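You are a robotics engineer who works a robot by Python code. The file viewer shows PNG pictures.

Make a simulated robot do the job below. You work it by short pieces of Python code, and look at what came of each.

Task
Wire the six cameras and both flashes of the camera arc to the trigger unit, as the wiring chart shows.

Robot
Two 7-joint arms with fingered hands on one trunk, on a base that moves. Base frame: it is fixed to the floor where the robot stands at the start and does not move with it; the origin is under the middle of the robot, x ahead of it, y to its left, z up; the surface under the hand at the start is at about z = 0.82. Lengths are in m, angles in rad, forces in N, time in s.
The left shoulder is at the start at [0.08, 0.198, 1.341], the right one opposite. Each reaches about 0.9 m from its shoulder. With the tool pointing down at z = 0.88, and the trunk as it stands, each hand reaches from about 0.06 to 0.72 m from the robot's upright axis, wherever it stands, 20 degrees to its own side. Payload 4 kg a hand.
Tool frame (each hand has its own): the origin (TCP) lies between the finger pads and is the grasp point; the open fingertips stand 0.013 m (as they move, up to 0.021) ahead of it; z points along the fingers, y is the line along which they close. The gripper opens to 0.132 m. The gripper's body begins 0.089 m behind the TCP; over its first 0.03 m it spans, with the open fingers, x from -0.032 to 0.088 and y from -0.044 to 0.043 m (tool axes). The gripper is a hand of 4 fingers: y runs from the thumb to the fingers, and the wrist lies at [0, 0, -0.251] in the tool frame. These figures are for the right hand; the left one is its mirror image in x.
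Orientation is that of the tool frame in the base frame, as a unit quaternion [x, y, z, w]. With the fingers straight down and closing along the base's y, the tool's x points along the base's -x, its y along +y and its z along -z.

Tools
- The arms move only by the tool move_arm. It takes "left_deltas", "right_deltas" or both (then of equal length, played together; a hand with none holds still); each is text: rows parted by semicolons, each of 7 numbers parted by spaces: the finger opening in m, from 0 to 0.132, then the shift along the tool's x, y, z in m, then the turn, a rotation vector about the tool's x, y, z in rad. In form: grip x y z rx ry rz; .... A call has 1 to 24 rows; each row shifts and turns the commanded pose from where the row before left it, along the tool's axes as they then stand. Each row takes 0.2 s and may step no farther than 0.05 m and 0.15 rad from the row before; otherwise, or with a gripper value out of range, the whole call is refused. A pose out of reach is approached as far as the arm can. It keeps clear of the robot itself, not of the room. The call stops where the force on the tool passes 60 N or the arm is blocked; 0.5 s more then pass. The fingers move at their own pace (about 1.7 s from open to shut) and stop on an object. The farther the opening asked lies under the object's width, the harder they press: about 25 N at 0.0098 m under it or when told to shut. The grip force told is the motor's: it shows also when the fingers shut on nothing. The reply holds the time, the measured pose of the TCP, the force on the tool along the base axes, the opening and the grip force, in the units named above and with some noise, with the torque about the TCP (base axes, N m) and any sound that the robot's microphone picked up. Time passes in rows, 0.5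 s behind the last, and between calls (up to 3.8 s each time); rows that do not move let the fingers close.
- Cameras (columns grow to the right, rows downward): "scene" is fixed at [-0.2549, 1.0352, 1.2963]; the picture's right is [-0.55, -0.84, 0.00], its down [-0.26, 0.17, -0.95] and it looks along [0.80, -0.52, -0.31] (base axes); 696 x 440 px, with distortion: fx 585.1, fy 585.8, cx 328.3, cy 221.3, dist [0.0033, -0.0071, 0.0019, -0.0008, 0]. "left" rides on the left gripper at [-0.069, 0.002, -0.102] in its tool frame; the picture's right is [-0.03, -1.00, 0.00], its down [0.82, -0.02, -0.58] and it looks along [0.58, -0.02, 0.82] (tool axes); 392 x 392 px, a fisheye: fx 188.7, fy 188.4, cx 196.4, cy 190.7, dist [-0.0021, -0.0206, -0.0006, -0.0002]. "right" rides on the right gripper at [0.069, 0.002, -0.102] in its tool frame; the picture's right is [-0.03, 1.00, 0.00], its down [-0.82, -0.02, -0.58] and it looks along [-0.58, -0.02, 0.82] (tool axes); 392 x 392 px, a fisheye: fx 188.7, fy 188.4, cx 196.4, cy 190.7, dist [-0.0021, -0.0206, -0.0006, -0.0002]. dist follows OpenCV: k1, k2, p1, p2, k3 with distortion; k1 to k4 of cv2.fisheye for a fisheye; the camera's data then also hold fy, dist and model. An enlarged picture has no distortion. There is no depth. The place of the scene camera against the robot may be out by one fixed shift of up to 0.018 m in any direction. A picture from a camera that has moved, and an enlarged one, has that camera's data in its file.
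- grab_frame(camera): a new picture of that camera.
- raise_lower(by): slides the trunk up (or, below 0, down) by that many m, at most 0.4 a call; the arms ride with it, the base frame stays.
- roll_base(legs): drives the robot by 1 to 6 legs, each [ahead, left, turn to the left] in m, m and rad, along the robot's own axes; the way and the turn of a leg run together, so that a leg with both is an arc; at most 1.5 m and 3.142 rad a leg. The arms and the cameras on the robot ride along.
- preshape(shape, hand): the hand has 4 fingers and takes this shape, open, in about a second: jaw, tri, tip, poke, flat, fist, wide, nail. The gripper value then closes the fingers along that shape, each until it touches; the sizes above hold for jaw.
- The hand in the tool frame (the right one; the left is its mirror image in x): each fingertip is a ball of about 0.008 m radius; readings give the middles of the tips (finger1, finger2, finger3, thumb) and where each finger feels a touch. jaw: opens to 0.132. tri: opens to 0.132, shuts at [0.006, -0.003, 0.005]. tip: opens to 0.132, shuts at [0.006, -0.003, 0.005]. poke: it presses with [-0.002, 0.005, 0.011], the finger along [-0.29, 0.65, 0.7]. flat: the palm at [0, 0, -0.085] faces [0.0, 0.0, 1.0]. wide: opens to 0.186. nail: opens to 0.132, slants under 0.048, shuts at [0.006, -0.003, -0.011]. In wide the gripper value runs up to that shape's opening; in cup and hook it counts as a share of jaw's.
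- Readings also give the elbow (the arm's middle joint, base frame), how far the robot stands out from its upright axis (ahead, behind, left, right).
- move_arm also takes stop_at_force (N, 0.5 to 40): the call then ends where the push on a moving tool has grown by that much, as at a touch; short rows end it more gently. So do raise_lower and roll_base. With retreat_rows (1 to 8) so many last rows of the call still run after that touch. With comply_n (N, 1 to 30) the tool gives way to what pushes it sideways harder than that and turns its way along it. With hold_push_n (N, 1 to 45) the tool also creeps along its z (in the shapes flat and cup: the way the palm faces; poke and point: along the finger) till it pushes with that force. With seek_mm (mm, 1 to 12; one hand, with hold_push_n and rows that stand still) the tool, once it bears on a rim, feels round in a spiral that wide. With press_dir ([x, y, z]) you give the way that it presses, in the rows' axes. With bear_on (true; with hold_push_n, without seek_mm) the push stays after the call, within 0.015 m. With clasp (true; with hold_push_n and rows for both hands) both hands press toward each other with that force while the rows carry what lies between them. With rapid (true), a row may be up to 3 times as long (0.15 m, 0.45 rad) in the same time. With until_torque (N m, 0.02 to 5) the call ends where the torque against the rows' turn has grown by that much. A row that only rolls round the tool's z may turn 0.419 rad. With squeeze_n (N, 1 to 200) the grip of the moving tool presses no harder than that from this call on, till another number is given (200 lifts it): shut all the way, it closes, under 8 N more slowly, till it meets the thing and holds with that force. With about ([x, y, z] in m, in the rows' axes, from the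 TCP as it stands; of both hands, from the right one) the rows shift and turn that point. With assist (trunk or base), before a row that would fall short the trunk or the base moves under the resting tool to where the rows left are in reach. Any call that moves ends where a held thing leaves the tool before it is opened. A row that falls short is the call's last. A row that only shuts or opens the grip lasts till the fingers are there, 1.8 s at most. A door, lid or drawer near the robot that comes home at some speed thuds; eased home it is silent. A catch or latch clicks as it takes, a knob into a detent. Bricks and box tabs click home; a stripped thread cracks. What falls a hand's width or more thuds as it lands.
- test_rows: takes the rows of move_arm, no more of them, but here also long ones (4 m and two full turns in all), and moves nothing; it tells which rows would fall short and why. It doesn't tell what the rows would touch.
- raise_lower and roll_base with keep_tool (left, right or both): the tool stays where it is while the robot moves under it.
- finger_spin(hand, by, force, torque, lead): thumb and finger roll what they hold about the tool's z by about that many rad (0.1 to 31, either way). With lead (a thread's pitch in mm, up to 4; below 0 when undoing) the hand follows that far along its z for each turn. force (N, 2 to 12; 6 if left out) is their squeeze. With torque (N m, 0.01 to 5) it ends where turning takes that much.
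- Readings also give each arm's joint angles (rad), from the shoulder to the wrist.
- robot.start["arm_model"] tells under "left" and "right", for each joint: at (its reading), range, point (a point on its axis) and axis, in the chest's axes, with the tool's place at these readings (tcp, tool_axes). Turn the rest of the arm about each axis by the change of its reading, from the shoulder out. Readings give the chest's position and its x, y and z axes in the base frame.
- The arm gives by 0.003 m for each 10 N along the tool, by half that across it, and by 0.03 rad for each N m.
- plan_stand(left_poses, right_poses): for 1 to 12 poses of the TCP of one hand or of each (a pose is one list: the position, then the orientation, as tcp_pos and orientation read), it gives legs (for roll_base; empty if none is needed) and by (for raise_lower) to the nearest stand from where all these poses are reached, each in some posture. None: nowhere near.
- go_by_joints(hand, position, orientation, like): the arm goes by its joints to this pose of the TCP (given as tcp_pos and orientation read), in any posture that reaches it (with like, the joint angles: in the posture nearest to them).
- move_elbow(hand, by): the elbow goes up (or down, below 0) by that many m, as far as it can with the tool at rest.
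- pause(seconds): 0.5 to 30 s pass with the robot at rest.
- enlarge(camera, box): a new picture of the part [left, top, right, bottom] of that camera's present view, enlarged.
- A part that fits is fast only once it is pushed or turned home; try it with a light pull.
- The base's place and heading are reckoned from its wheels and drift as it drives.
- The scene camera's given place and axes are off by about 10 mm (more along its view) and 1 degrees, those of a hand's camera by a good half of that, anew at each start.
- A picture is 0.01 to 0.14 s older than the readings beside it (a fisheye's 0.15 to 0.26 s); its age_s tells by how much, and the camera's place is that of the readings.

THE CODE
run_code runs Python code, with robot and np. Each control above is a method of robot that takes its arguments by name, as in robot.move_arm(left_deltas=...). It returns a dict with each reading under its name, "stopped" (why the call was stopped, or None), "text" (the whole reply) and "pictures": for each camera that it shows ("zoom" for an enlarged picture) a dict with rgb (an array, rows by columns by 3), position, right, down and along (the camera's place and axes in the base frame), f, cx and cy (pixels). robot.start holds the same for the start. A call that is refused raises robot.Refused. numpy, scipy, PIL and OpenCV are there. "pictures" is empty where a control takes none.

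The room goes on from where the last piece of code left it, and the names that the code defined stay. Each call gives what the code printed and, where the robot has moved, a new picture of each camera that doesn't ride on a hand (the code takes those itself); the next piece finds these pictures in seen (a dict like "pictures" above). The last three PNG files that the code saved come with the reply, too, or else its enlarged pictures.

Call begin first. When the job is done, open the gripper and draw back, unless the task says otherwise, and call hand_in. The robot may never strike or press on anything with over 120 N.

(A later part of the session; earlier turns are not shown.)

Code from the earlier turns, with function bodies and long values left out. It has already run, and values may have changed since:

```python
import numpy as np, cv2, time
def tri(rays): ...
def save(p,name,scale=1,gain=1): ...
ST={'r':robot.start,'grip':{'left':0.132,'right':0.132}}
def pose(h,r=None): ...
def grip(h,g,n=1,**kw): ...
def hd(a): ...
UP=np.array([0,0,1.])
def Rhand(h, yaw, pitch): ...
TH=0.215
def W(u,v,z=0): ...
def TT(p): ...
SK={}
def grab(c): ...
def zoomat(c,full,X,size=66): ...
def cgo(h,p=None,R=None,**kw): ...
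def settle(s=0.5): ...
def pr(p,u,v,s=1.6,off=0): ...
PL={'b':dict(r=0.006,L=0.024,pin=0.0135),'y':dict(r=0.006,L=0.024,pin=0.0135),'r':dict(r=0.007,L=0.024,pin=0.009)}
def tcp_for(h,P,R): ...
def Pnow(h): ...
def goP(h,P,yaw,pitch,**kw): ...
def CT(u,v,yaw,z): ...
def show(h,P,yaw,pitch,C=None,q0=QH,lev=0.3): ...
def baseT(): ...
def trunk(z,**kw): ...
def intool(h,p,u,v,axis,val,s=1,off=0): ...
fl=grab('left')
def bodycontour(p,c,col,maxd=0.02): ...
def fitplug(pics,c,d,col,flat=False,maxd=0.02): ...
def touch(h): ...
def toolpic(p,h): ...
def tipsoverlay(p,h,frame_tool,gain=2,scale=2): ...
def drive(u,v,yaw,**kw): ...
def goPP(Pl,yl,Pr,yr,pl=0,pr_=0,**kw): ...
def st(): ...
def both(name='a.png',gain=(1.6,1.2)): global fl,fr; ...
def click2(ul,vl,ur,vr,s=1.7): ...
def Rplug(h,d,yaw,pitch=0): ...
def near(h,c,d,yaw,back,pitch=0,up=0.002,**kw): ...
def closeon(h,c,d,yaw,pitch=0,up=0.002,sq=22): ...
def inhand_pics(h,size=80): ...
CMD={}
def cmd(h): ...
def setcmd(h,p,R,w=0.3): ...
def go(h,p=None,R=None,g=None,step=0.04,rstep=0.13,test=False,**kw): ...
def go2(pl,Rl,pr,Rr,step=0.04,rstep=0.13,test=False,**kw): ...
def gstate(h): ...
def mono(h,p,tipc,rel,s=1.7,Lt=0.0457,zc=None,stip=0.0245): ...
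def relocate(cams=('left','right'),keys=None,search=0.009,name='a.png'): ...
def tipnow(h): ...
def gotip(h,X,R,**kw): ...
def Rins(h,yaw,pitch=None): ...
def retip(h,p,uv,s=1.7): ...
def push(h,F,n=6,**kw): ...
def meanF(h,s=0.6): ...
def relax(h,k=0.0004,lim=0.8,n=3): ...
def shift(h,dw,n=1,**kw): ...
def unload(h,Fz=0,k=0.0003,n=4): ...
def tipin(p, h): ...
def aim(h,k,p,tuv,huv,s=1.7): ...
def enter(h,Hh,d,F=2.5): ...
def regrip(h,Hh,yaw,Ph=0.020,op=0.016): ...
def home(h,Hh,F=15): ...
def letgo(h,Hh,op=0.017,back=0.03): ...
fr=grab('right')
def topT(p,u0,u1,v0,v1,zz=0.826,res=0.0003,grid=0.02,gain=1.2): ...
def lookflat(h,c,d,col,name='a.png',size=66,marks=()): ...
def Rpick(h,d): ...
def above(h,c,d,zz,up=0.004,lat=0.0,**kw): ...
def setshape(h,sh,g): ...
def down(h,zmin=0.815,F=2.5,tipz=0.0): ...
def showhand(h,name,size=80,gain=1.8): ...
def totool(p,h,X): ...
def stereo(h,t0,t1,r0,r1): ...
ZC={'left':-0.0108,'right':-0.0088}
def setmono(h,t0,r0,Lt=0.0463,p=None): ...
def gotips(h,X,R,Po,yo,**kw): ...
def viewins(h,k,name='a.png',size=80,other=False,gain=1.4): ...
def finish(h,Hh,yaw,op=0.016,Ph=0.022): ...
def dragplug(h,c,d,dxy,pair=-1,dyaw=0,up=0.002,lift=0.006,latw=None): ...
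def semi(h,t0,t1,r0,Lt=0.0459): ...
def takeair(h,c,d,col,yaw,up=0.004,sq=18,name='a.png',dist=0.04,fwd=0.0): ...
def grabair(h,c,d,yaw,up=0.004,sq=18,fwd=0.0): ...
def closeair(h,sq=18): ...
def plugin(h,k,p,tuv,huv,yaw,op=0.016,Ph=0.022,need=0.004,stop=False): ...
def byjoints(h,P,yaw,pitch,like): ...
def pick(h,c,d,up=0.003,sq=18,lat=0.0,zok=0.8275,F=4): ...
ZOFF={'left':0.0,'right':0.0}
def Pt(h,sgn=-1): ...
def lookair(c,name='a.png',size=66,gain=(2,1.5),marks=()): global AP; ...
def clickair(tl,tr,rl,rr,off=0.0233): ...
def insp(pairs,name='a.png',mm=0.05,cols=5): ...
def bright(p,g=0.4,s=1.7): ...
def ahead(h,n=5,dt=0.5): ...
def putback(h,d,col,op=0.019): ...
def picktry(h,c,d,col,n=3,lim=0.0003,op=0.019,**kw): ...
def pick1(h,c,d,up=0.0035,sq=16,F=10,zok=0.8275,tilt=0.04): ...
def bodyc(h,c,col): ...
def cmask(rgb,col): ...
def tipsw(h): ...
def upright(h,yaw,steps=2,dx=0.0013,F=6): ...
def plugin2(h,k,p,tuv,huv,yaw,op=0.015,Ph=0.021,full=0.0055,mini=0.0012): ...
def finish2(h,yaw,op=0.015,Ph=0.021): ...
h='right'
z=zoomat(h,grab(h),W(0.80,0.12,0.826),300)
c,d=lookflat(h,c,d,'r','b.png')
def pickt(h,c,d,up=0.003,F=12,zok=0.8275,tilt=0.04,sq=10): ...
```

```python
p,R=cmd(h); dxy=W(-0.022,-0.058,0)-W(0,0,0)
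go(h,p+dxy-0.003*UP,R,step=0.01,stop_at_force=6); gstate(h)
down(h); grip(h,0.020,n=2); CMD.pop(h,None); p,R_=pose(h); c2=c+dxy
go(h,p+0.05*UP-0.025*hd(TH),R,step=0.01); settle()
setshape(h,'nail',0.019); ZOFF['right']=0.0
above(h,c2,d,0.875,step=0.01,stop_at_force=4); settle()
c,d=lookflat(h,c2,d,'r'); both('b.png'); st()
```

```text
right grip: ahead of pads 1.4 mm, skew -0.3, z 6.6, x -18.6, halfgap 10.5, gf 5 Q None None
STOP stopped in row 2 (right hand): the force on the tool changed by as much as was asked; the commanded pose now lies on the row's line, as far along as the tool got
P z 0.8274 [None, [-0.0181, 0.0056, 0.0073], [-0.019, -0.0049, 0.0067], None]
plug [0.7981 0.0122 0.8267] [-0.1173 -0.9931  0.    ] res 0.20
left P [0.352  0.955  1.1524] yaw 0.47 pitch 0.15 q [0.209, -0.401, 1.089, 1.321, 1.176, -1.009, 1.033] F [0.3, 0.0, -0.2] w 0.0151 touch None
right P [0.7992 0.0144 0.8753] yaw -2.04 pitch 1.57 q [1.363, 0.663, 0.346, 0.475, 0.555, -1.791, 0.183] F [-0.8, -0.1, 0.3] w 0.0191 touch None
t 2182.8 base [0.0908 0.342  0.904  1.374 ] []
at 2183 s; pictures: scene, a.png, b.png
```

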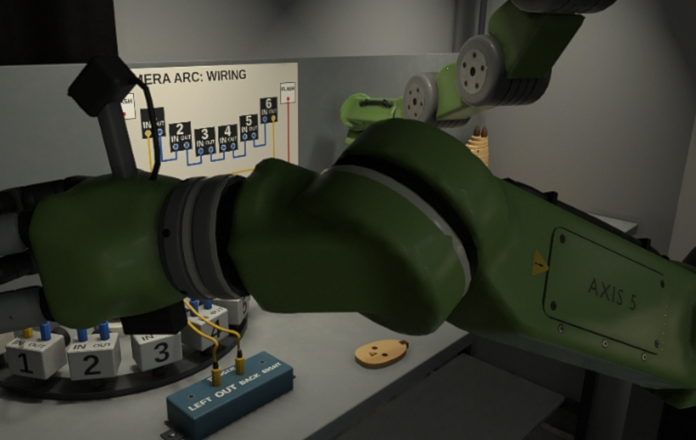

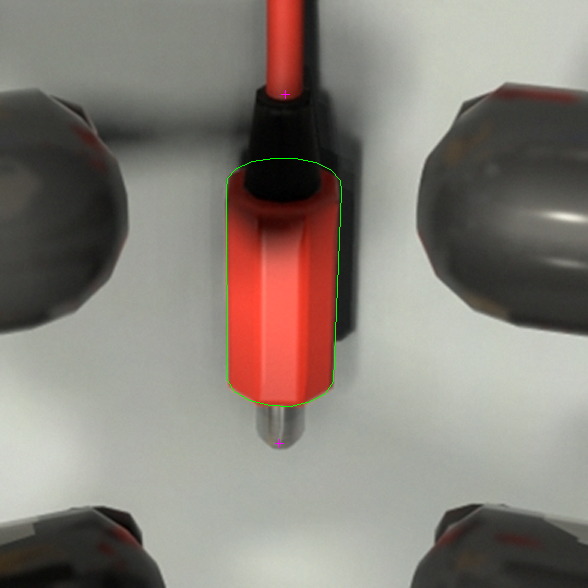

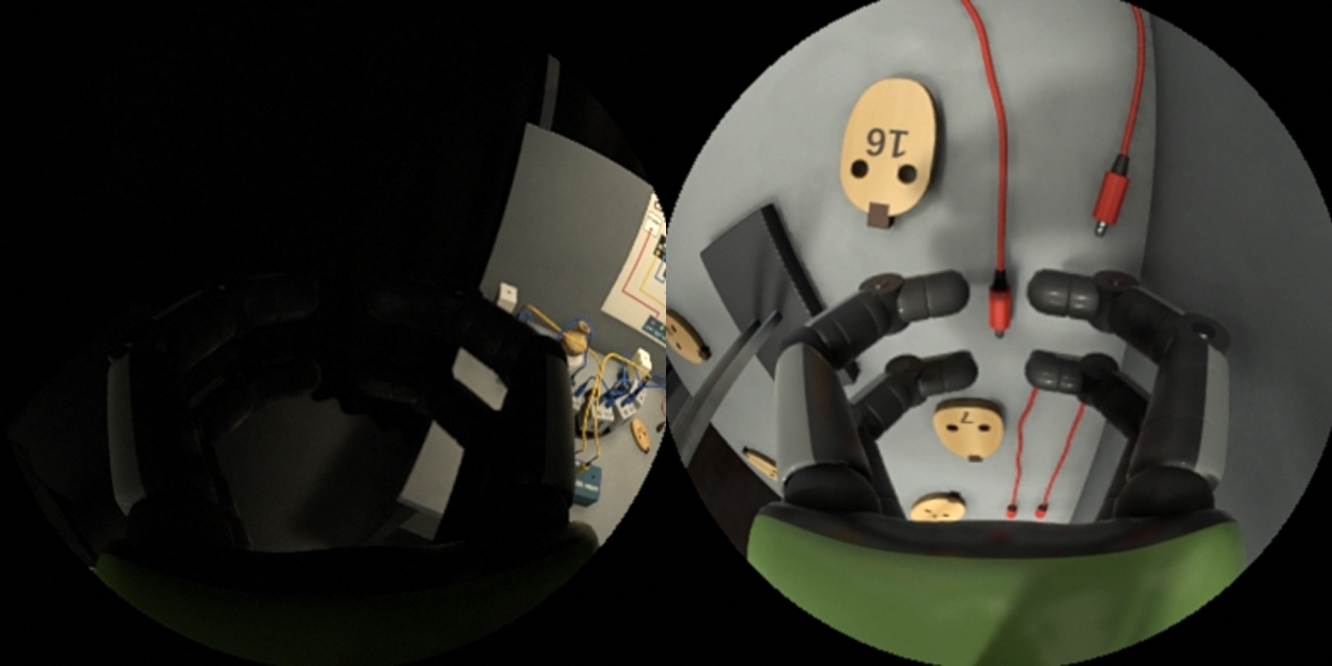

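```python
ok,c,d=picktry(h,c,d,'r',zok=0.8285); print(ok)
if ok: showhand(h,'a.png',gain=1.3)
```

```text
P z 0.8250 [None, [-0.0217, 0.0149, -0.003], [-0.0212, -0.0143, -0.0026], None]
P z 0.8240 [None, [-0.0187, 0.0132, -0.0042], [-0.0191, -0.0143, -0.0048], [0.0173, -0.0147, -0.0033]] [[-0.0174, 0.0144, -0.0125], [-0.0182, -0.0142, -0.0127]]
P z 0.8237
right grip: ahead of pads 6.4 mm, skew -1.1, z -5.9, x -18.9, halfgap 13.8, gf 11 Q [0.017, 0.0057, -0.0025] [0.0152, -0.0035, -0.0011]
right ahead [0.  0.6 0.4 0.3 0.9] mean 0.43 halfgap 10.7 w 0.0005
STOP stopped in row 8 (right hand): the force on the tool changed by as much as was asked; the commanded pose now lies on the row's line, as far along as the tool got
P z 0.8244 [None, [-0.0188, 0.006, -0.0126], [-0.0175, -0.0059, -0.0113], [0.0163, -0.0048, -0.0019]]
plug [0.7994 0.013  0.8267] [-0.0957 -0.9954  0.    ] res 0.19
STOP stopped in row 18 (right hand): the force on the tool changed by as much as was asked; the commanded pose now lies on the row's line, as far along as the tool got
P z 0.8247 None
P z 0.8228 [None, [-0.0195, 0.0114, -0.006], [-0.0188, -0.0117, -0.0062], [0.0176, -0.0141, -0.0028]] [[-0.0183, 0.0131, -0.0128], [-0.0174, -0.013, -0.0127]]
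P z 0.8225
right grip: ahead of pads 0.4 mm, skew -1.2, z -12.5, x -18.1, halfgap 10.8, gf 20 Q [0.0175, 0.0075, -0.0046] [0.0169, -0.0053, -0.0044]
right ahead [-0.1 -0.4 -0.1  0.  -0.6] mean -0.25 halfgap 11.1 w 0.0003
True
at 2217 s; pictures: scene, a.png
```

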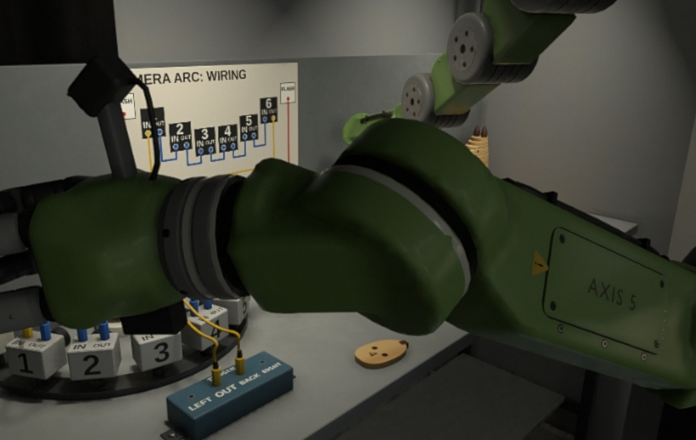

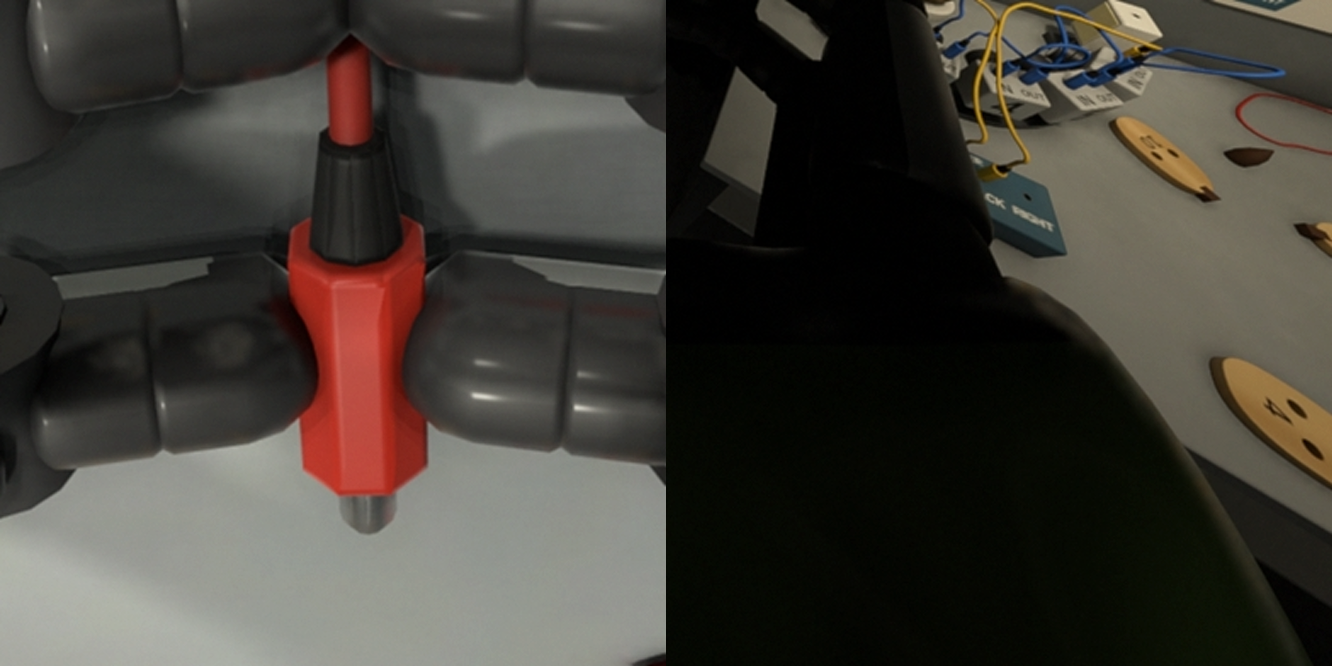

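```python
R=cmd(h)[1]
cgo(h,tcp_for(h,W(0.79,0.08,0.94),R),R,step=0.02); gstate(h)
trunk(1.41,keep_tool='right'); CMD.clear()
goP(h,(0.785,0.13,1.05),1.2,1.3,step=0.02,rstep=0.08); a=ahead(h,3); assert a is not None and a<0.0008
goP(h,(0.785,0.15,1.15),0.65,0.8,step=0.02,rstep=0.08); gstate(h)
drive(0.08,0.30,0.2,keep_tool='right'); CMD.clear(); gstate(h)
goP(h,(0.80,0.14,1.28),0.5,0.3,step=0.015,rstep=0.06); gstate(h); both('b.png')
goP(h,(0.79,0.15,1.42),0.5,0.15,step=0.01,rstep=0.06); settle(1); ahead(h,3)
st(); both('a.png')
```

```text
right grip: ahead of pads -0.3 mm, skew 0.3, z -12.1, x -17.6, halfgap 11.1, gf 16 Q None None
right ahead [-0.4 -0.6  0.2] mean -0.25 halfgap 11.1 w 0.0003
right grip: ahead of pads -0.2 mm, skew -0.2, z -11.9, x -18.5, halfgap 11.1, gf 16 Q None None
base [0.0741 0.3012 0.2    1.3982]
right grip: ahead of pads -0.7 mm, skew -0.5, z -12.4, x -17.6, halfgap 11.1, gf 16 Q None None
right grip: ahead of pads -0.3 mm, skew -0.1, z -12.1, x -17.7, halfgap 11.1, gf 17 Q None None
right ahead [-0.3 -0.4 -0.5] mean -0.40 halfgap 11.1 w 0.0003
left P [0.6754 0.5968 1.1897] yaw -0.24 pitch 0.15 q [0.208, -0.433, 1.161, 1.285, 1.173, -1.011, 1.037] F [0.2, -0.3, -0.5] w 0.0151 touch None
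right P [0.7903 0.1498 1.4209] yaw 0.50 pitch 0.15 q [0.422, 0.185, 1.15, 1.258, 1.194, -1.557, 1.667] F [0.2, 0.6, -1.0] w 0.0003 touch [None, [-0.0178, 0.0056, -0.0122], [-0.0179, -0.0061, -0.0123], None]
t 2248.8 base [0.0741 0.3012 0.2    1.4016] []
at 2249 s; pictures: scene, b.png, a.png
```

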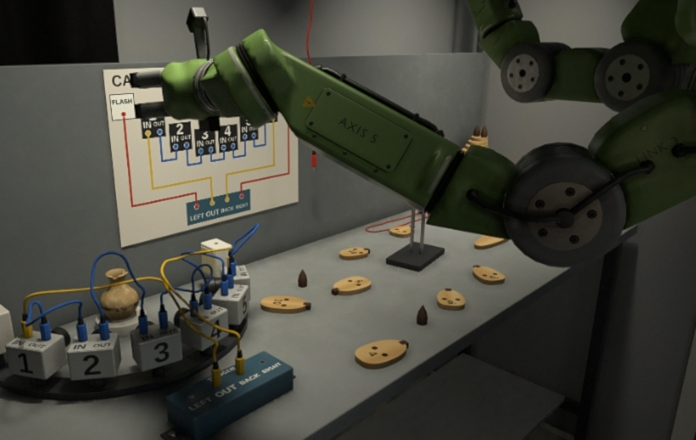

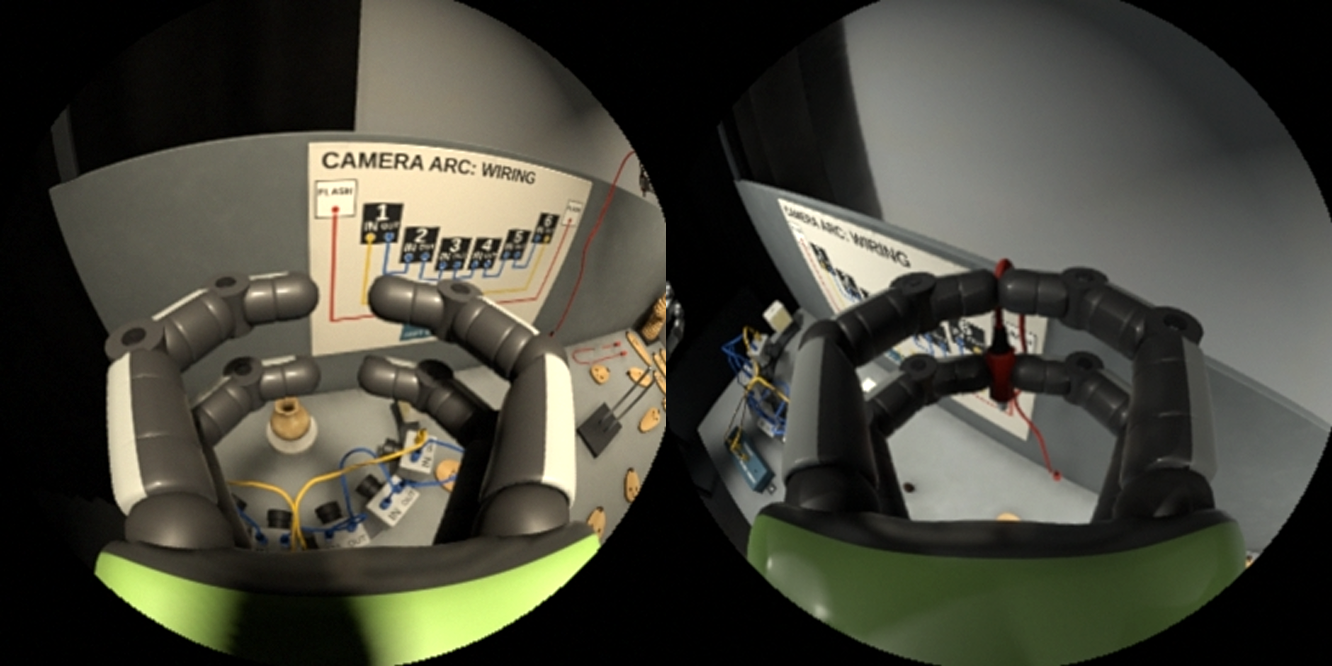

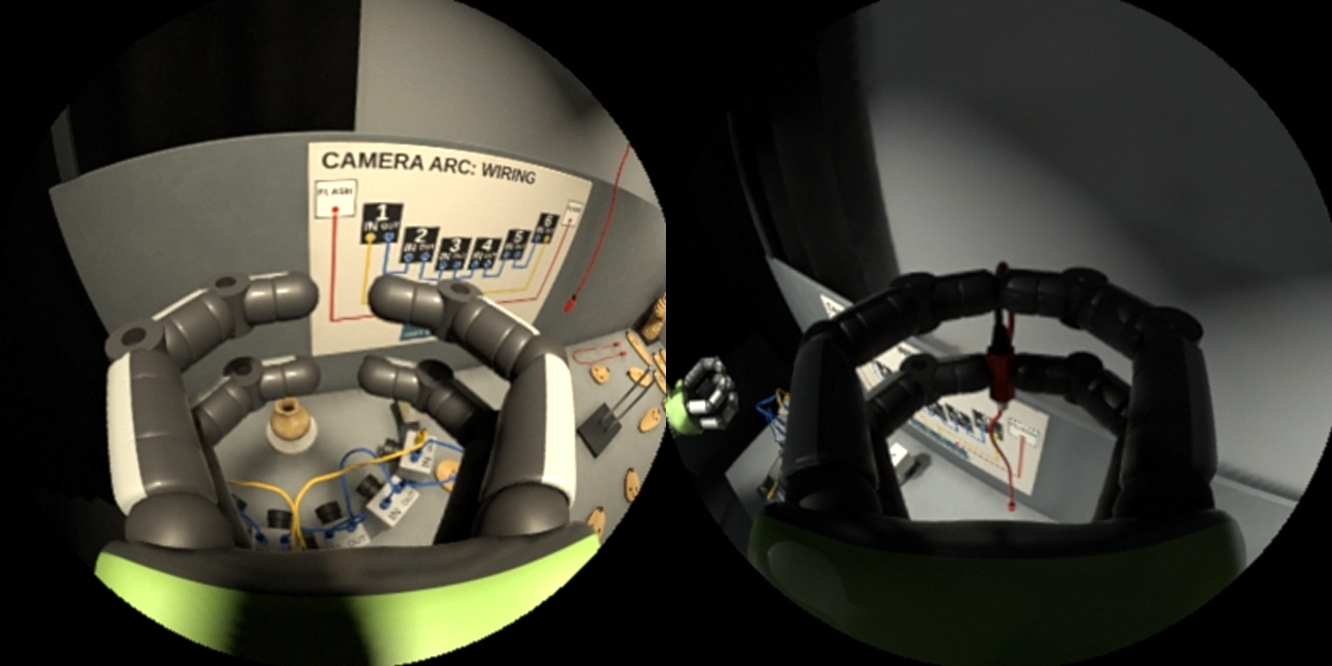

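```python
import inspect
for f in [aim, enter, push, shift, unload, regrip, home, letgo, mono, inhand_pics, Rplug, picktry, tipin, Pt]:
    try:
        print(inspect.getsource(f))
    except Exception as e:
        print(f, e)
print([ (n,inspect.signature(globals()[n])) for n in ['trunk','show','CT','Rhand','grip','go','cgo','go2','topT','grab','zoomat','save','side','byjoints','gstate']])
settle(); st(); both('a.png'); s=grab('scene'); save(s['rgb'],'b.png'); print(ZC,ZOFF)
```

```text
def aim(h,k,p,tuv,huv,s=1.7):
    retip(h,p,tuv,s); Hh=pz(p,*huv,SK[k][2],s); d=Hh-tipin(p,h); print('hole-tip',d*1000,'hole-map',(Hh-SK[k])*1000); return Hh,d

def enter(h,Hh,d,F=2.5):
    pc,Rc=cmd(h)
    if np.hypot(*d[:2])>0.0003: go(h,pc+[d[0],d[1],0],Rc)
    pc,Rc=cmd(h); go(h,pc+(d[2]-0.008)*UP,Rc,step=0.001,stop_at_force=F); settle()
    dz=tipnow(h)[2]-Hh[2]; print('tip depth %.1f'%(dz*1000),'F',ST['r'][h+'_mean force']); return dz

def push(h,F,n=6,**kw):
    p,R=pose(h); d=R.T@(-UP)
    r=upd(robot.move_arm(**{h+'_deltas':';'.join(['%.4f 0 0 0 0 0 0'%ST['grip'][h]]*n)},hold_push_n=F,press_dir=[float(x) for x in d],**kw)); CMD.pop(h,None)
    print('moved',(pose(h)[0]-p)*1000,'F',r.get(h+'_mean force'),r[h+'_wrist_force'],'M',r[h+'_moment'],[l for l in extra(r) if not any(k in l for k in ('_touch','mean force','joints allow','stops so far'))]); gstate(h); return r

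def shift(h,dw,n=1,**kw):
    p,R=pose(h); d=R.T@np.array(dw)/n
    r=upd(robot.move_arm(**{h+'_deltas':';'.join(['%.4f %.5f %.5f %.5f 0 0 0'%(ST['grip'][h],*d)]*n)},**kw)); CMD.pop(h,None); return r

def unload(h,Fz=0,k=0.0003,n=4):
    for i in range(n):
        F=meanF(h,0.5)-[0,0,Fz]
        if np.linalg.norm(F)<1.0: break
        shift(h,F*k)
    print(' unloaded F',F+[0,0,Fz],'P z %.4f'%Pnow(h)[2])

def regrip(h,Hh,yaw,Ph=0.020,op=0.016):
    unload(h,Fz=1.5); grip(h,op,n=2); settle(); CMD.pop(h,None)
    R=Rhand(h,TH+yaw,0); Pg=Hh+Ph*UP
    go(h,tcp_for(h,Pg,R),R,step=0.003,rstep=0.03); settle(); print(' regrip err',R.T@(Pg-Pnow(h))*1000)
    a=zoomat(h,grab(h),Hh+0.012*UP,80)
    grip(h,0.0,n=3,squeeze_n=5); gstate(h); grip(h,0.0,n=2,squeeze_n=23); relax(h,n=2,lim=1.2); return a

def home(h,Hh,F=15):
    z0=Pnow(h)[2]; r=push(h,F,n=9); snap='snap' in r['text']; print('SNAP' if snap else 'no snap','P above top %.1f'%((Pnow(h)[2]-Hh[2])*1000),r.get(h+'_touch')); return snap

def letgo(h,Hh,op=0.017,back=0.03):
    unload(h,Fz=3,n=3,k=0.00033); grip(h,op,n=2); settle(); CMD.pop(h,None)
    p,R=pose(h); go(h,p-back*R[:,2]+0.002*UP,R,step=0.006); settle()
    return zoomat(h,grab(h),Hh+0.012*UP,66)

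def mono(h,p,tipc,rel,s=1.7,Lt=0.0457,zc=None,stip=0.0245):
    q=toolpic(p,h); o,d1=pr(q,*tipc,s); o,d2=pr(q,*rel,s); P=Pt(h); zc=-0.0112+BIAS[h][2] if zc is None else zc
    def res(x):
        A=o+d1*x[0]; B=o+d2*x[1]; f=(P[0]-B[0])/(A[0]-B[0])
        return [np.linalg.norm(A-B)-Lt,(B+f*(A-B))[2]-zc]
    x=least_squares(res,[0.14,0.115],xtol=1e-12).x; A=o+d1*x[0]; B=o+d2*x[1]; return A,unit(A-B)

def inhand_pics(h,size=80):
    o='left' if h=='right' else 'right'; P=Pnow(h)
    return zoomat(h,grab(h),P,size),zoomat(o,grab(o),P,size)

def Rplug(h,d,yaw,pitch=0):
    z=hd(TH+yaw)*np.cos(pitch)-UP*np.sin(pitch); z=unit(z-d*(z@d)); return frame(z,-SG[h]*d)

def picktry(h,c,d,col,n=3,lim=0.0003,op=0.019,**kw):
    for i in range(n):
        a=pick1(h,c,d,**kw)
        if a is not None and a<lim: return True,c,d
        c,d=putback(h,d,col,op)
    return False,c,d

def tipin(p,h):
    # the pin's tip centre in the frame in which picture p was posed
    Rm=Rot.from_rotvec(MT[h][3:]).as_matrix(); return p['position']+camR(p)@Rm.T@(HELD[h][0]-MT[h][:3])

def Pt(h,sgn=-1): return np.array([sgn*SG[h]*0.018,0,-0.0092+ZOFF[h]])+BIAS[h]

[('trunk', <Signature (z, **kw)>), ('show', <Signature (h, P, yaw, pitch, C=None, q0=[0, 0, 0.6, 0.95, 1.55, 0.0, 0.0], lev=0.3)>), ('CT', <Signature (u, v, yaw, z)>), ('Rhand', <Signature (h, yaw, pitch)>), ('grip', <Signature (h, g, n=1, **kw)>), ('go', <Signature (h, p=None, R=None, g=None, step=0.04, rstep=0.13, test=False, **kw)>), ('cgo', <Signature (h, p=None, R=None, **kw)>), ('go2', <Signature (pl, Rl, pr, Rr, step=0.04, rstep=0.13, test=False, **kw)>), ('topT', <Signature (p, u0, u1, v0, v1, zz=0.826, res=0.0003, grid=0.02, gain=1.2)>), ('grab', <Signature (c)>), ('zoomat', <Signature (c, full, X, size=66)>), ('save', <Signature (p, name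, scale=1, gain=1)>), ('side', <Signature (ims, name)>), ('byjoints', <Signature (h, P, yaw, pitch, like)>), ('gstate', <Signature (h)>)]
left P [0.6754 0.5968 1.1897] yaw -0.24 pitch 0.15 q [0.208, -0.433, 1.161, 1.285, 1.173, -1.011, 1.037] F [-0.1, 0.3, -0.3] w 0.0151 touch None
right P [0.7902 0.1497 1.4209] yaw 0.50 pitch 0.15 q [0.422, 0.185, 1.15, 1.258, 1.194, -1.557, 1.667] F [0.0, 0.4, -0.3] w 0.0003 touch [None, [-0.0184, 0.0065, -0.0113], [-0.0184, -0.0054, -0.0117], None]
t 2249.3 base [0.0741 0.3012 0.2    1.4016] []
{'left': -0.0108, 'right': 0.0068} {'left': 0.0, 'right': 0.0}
at 2249 s; pictures: scene, a.png, b.png
```

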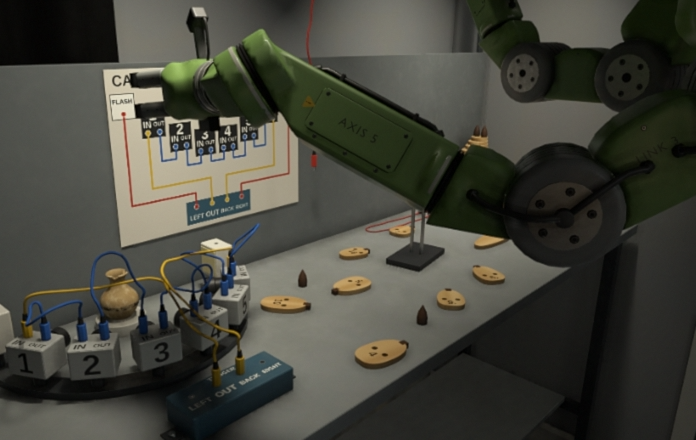

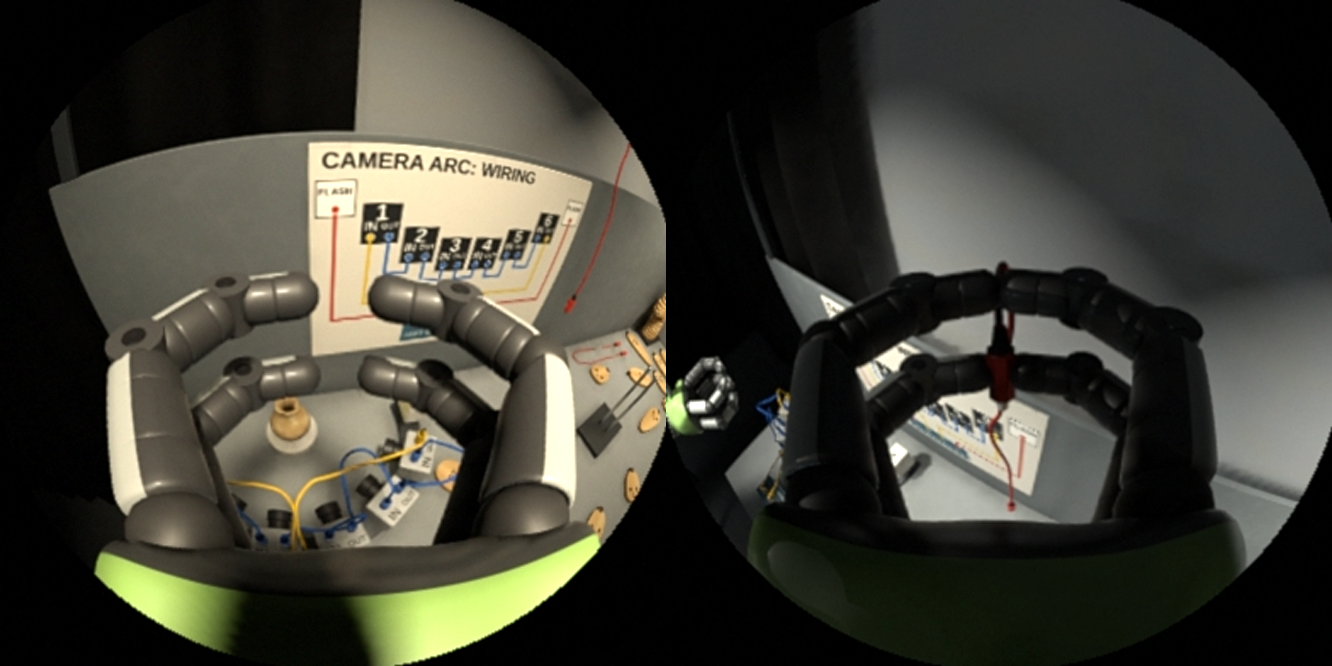

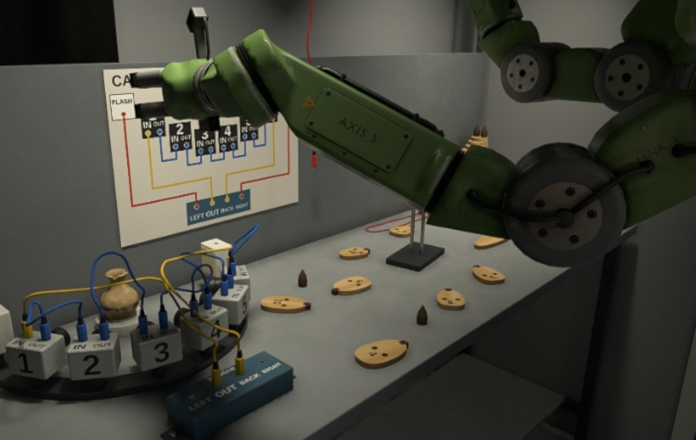

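```python
ZC['right']=-0.0088
drive(-0.15,0.33,0.2); st(); both('a.png'); print(ahead('right',3))
```

```text
base [-0.1467  0.3333  0.204   1.4024]
left P [0.4534 0.6273 1.1904] yaw -0.23 pitch 0.15 q [0.208, -0.433, 1.161, 1.285, 1.173, -1.011, 1.037] F [0.5, 0.6, 0.3] w 0.0151 touch None
right P [0.5681 0.1798 1.4206] yaw 0.49 pitch 0.15 q [0.422, 0.187, 1.15, 1.257, 1.194, -1.557, 1.665] F [-0.1, 0.0, -0.4] w 0.0003 touch [None, [-0.0186, 0.0059, -0.0117], [-0.0179, -0.006, -0.012], None]
t 2252.4 base [-0.1467  0.3333  0.204   1.4024] []
right ahead [-0.5 -0.1 -0.6] mean -0.37 halfgap 11.1 w 0.0003
-0.0003666666666666668
at 2256 s; pictures: scene, a.png
```

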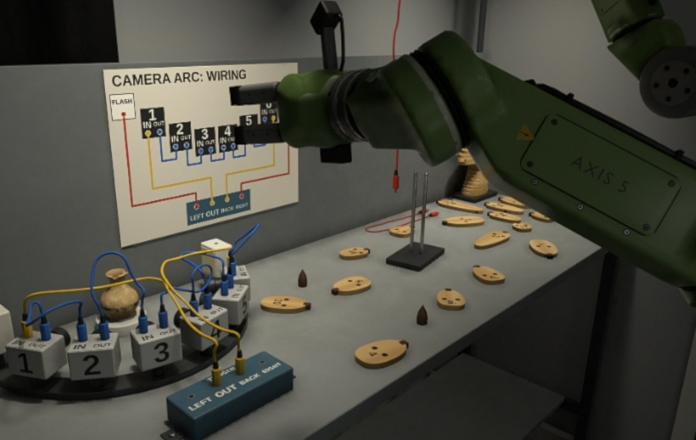

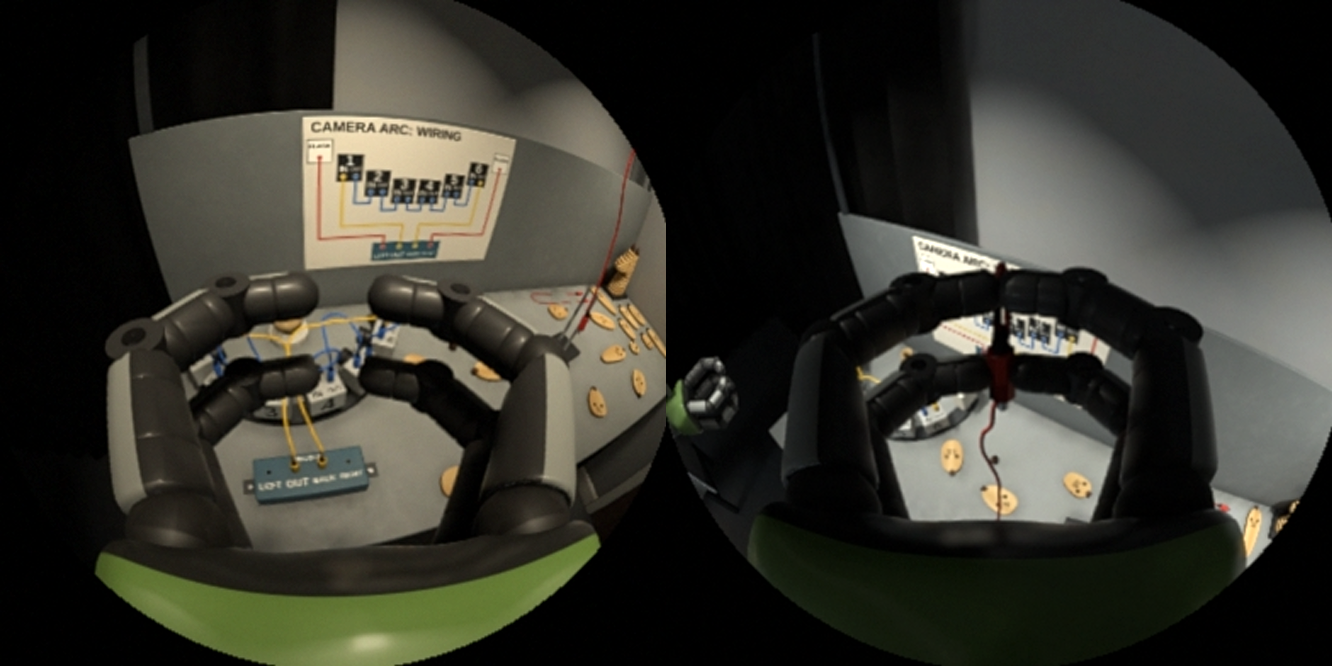

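```python
C=CT(-0.15,0.95,0,1.40)
for P,y in [((0.47,0.86,1.45),0.45),((0.50,0.86,1.45),0.45),((0.52,0.86,1.45),0.35)]:
    show('right',P,y,0.15,C=C)
for P,y in [((0.53,0.88,1.06),-0.5),((0.53,0.88,1.06),-0.9),((0.53,0.88,1.06),-0.2)]:
    show('left',P,y,0,C=C)
for k in ['FL','FR','TL','TR','1I','1O','6O','6I']: print(k,TT(SK[k]))
```

```text
right (0.47, 0.86, 1.45) 0.45 q [-0.02  0.02  1.36  1.35  0.92 -1.62  1.88] err 0.0000 mg 0.30 elbow [0.1  0.75 1.24] wrist [0.26 0.76 1.5 ]
right (0.5, 0.86, 1.45) 0.45 q [-0.02  0.09  1.36  1.21  0.89 -1.53  1.81] err 0.0000 mg 0.30 elbow [0.11 0.75 1.25] wrist [0.29 0.76 1.5 ]
right (0.52, 0.86, 1.45) 0.35 q [-0.08  0.11  1.36  1.15  0.71 -1.46  1.85] err 0.0000 mg 0.30 elbow [0.12 0.76 1.25] wrist [0.3  0.78 1.5 ]
left (0.53, 0.88, 1.06) -0.5 q [-0.37 -0.06  0.67  0.97  1.59 -0.15  0.06] err 0.0000 mg 0.93 elbow [0.03 1.1  1.12] wrist [0.32 0.99 1.08]
left (0.53, 0.88, 1.06) -0.9 q [-0.17  0.15  0.48  0.91  1.82 -0.85  0.2 ] err 0.0000 mg 0.88 elbow [0.08 1.12 1.12] wrist [0.38 1.07 1.08]
left (0.53, 0.88, 1.06) -0.2 q [-0.54 -0.03  0.64  0.96  1.47  0.39 -0.1 ] err 0.0000 mg 0.92 elbow [0.03 1.08 1.12] wrist [0.29 0.93 1.08]
FL [0.8346 0.818  0.9192]
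FR [0.8244 0.4384 0.9194]
TL [0.5415 0.6921 0.8564]
TR [0.5386 0.5785 0.8564]
1I [0.7603 0.7973 0.8972]
1O [0.7357 0.784  0.8972]
6O [0.7513 0.4629 0.8973]
6I [0.7274 0.4776 0.8973]
at 2256 s; pictures: none, as the robot has not moved
```

```python
def rel(a,l,z):
    b=baseT(); c,s=np.cos(b[2]),np.sin(b[2]); return (b[0]+c*a-s*l,b[1]+s*a+c*l,z)
b=baseT()
goP('right',rel(0.64,-0.12,1.45),b[2]+0.42,0.15,step=0.015,rstep=0.05); settle()
drive(-0.16,0.95,0.0)
setshape('left','tip',0.028); ZOFF['left']=0.0166; ZC['left']=0.0052
settle(2); st(); both('a.png')
```

```text
base [-0.1575  0.9426 -0.005   1.4085]
left P [0.504  1.1012 1.1866] yaw -0.45 pitch 0.15 q [0.208, -0.442, 1.162, 1.272, 1.183, -0.997, 1.012] F [0.3, -0.1, -0.5] w 0.0276 touch None
right P [0.4799 0.8226 1.4511] yaw 0.41 pitch 0.15 q [0.04, 0.054, 1.3, 1.368, 0.942, -1.606, 1.866] F [0.2, 0.7, -0.5] w 0.0003 touch [None, [-0.0179, 0.0058, -0.012], [-0.0177, -0.0068, -0.012], None]
t 2286.3 base [-0.1575  0.9426 -0.005   1.4085] []
at 2286 s; pictures: scene, a.png
```

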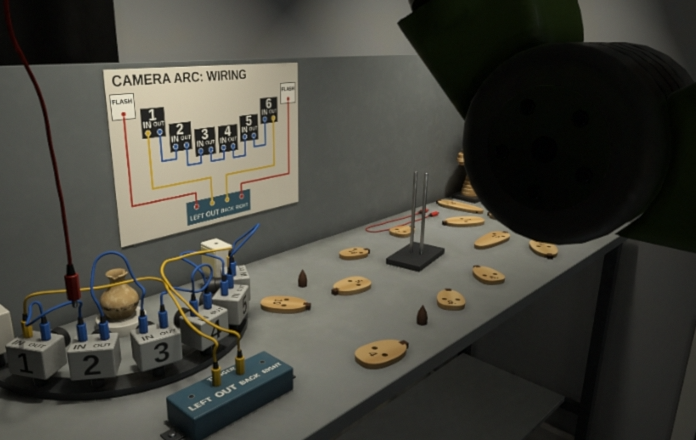

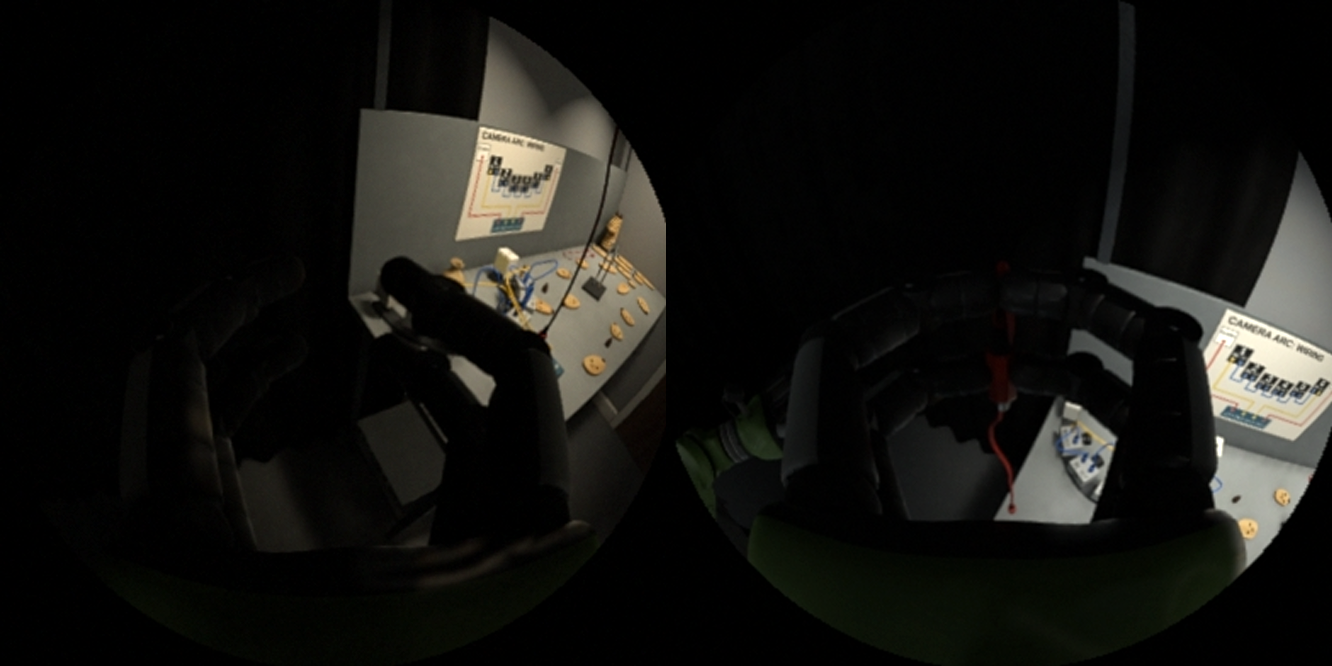

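```python
drive(-0.14,0.86,0.0)
goP('left',(0.46,0.86,1.08),-0.6,0.0,step=0.02,rstep=0.06); settle(3); st(); both('a.png')
```

```text
base [-0.1423  0.8602 -0.005   1.4083]
left P [0.4593 0.8615 1.0803] yaw -0.60 pitch -0.00 q [-0.168, -0.466, 0.721, 1.422, 1.478, -0.504, 0.375] F [0.1, 0.7, -0.7] w 0.0276 touch None
right P [0.4972 0.7433 1.4505] yaw 0.41 pitch 0.15 q [0.042, 0.056, 1.3, 1.367, 0.944, -1.604, 1.864] F [-0.2, 0.4, -0.2] w 0.0003 touch [None, [-0.0178, 0.0058, -0.0115], [-0.0183, -0.0067, -0.0115], None]
t 2294.8 base [-0.1422  0.8603 -0.005   1.4078] []
at 2295 s; pictures: scene, a.png
```

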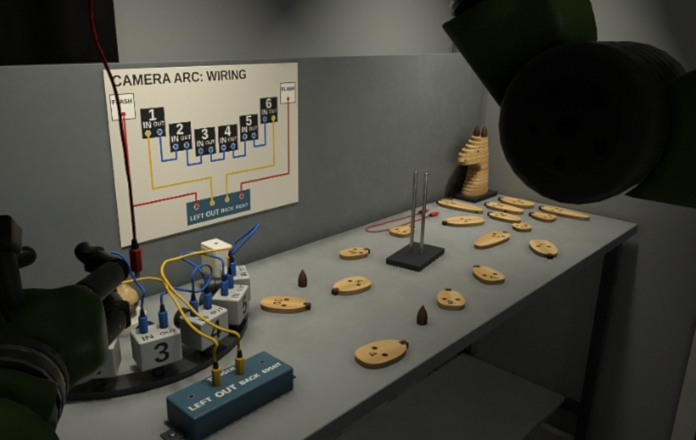

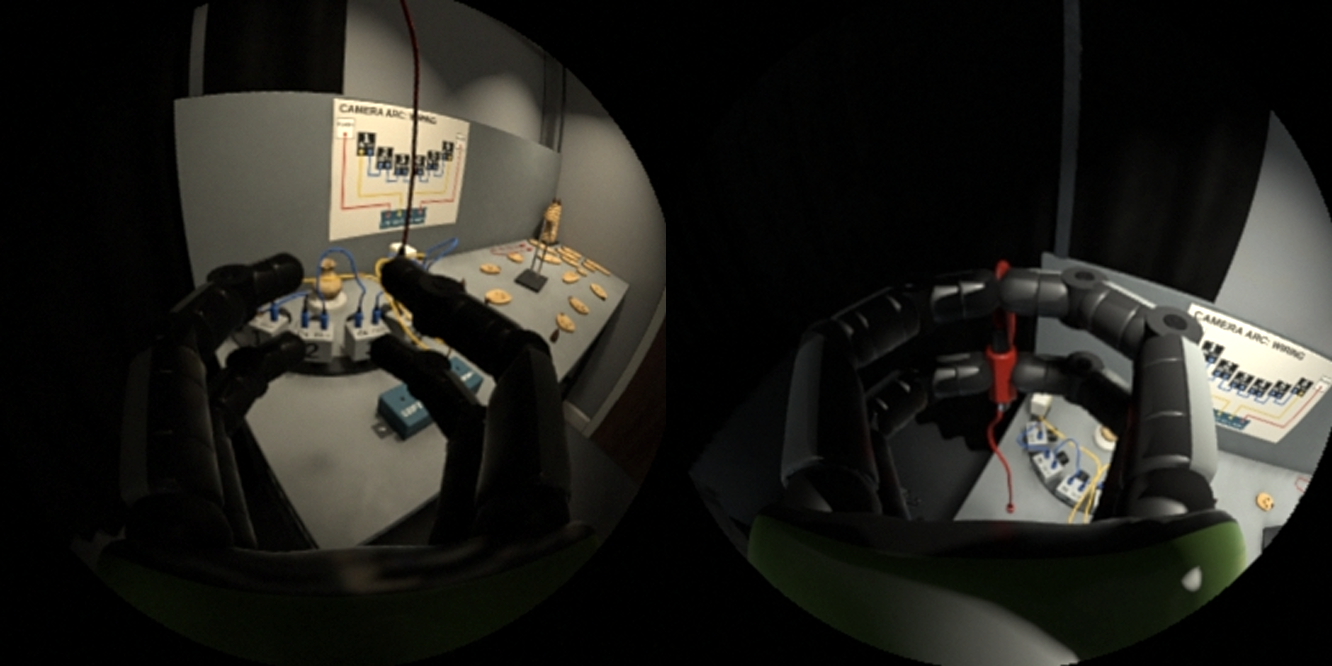

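```python
s=grab('scene')
X,e=tri([pr(s,136,260,1),pr(fr,1010,508,1.7,666)]); print(TT(X),e)
X2,e=tri([pr(fl,403,270,1.7),pr(fr,1010,508,1.7,666)]); print(TT(X2),e)
c=X2.copy(); c[2]=(X[2]+X2[2])/2
near('left',c,-UP,-0.6,0.06,up=0.004); settle(2); both('a.png')
```

```text
[0.5418 0.7687 1.0524] [0.016068835138904752, 0.016068835138904853]
[0.5292 0.7529 1.066 ] [0.0012218911324847832, 0.0012218911324847368]
at 2299 s; pictures: scene, a.png
```

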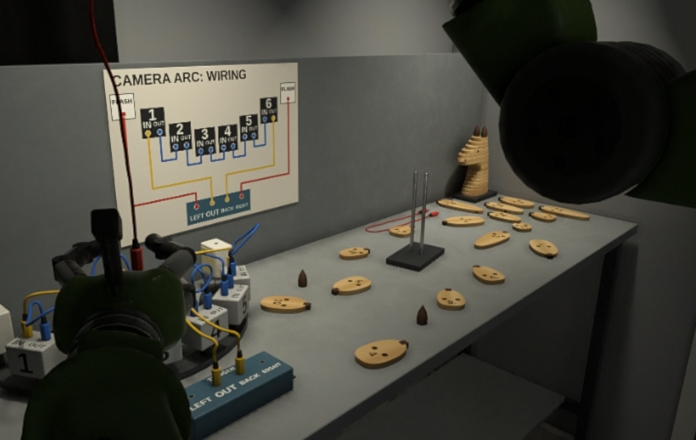

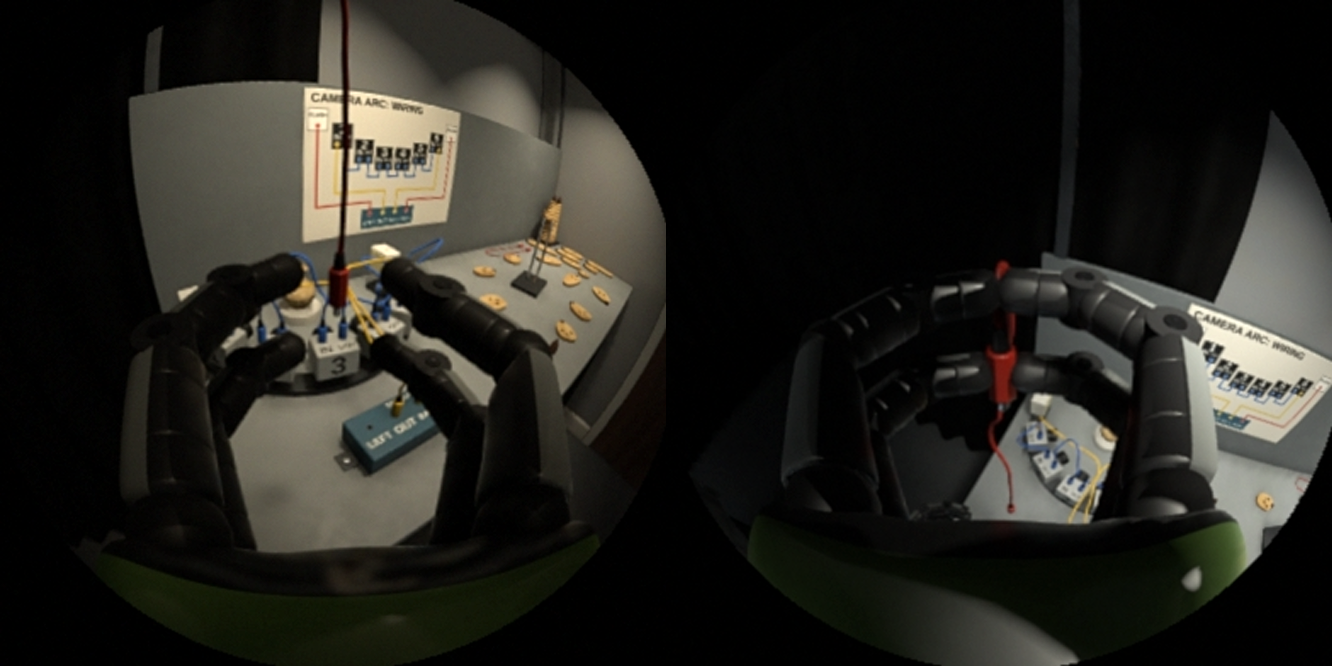

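```python
c=click2(339,287,1010,508)
near('left',c,-UP,-0.6,0.035,up=0.004); settle(3); lookair(c,marks=[c],size=66)
```

```text
click [0.5294 0.7523 1.0638] [0.0019 0.0019]
at 2304 s; pictures: scene, a.png
```

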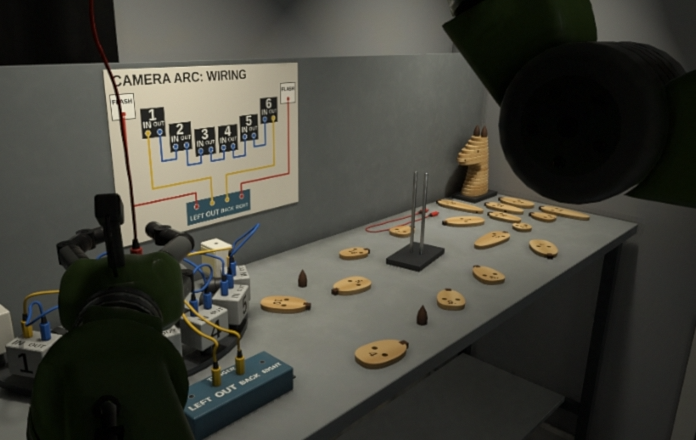

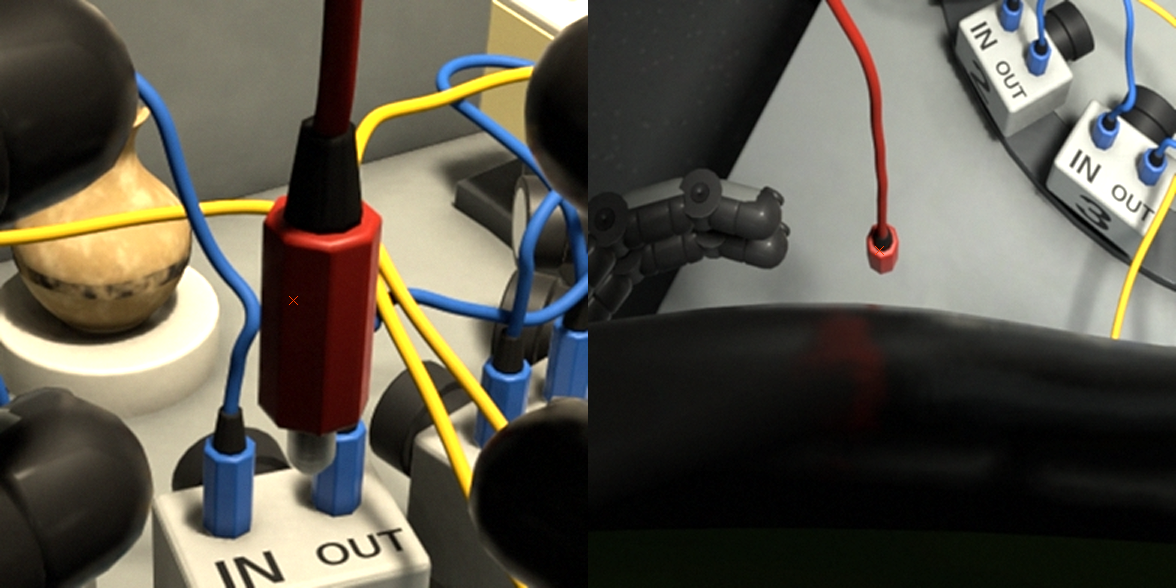

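```python
c,e=tri([pr(AP[0],317,315,1.5),pr(AP[1],882,251,1.5,588)]); print(TT(c),e)
near('left',c,-UP,-0.88,0.025,up=0.004); settle(3); lookair(c,marks=[c],size=66)
```

```text
[0.5293 0.7504 1.0616] [0.001020036018651813, 0.0010200360186518006]
at 2309 s; pictures: scene, a.png
```

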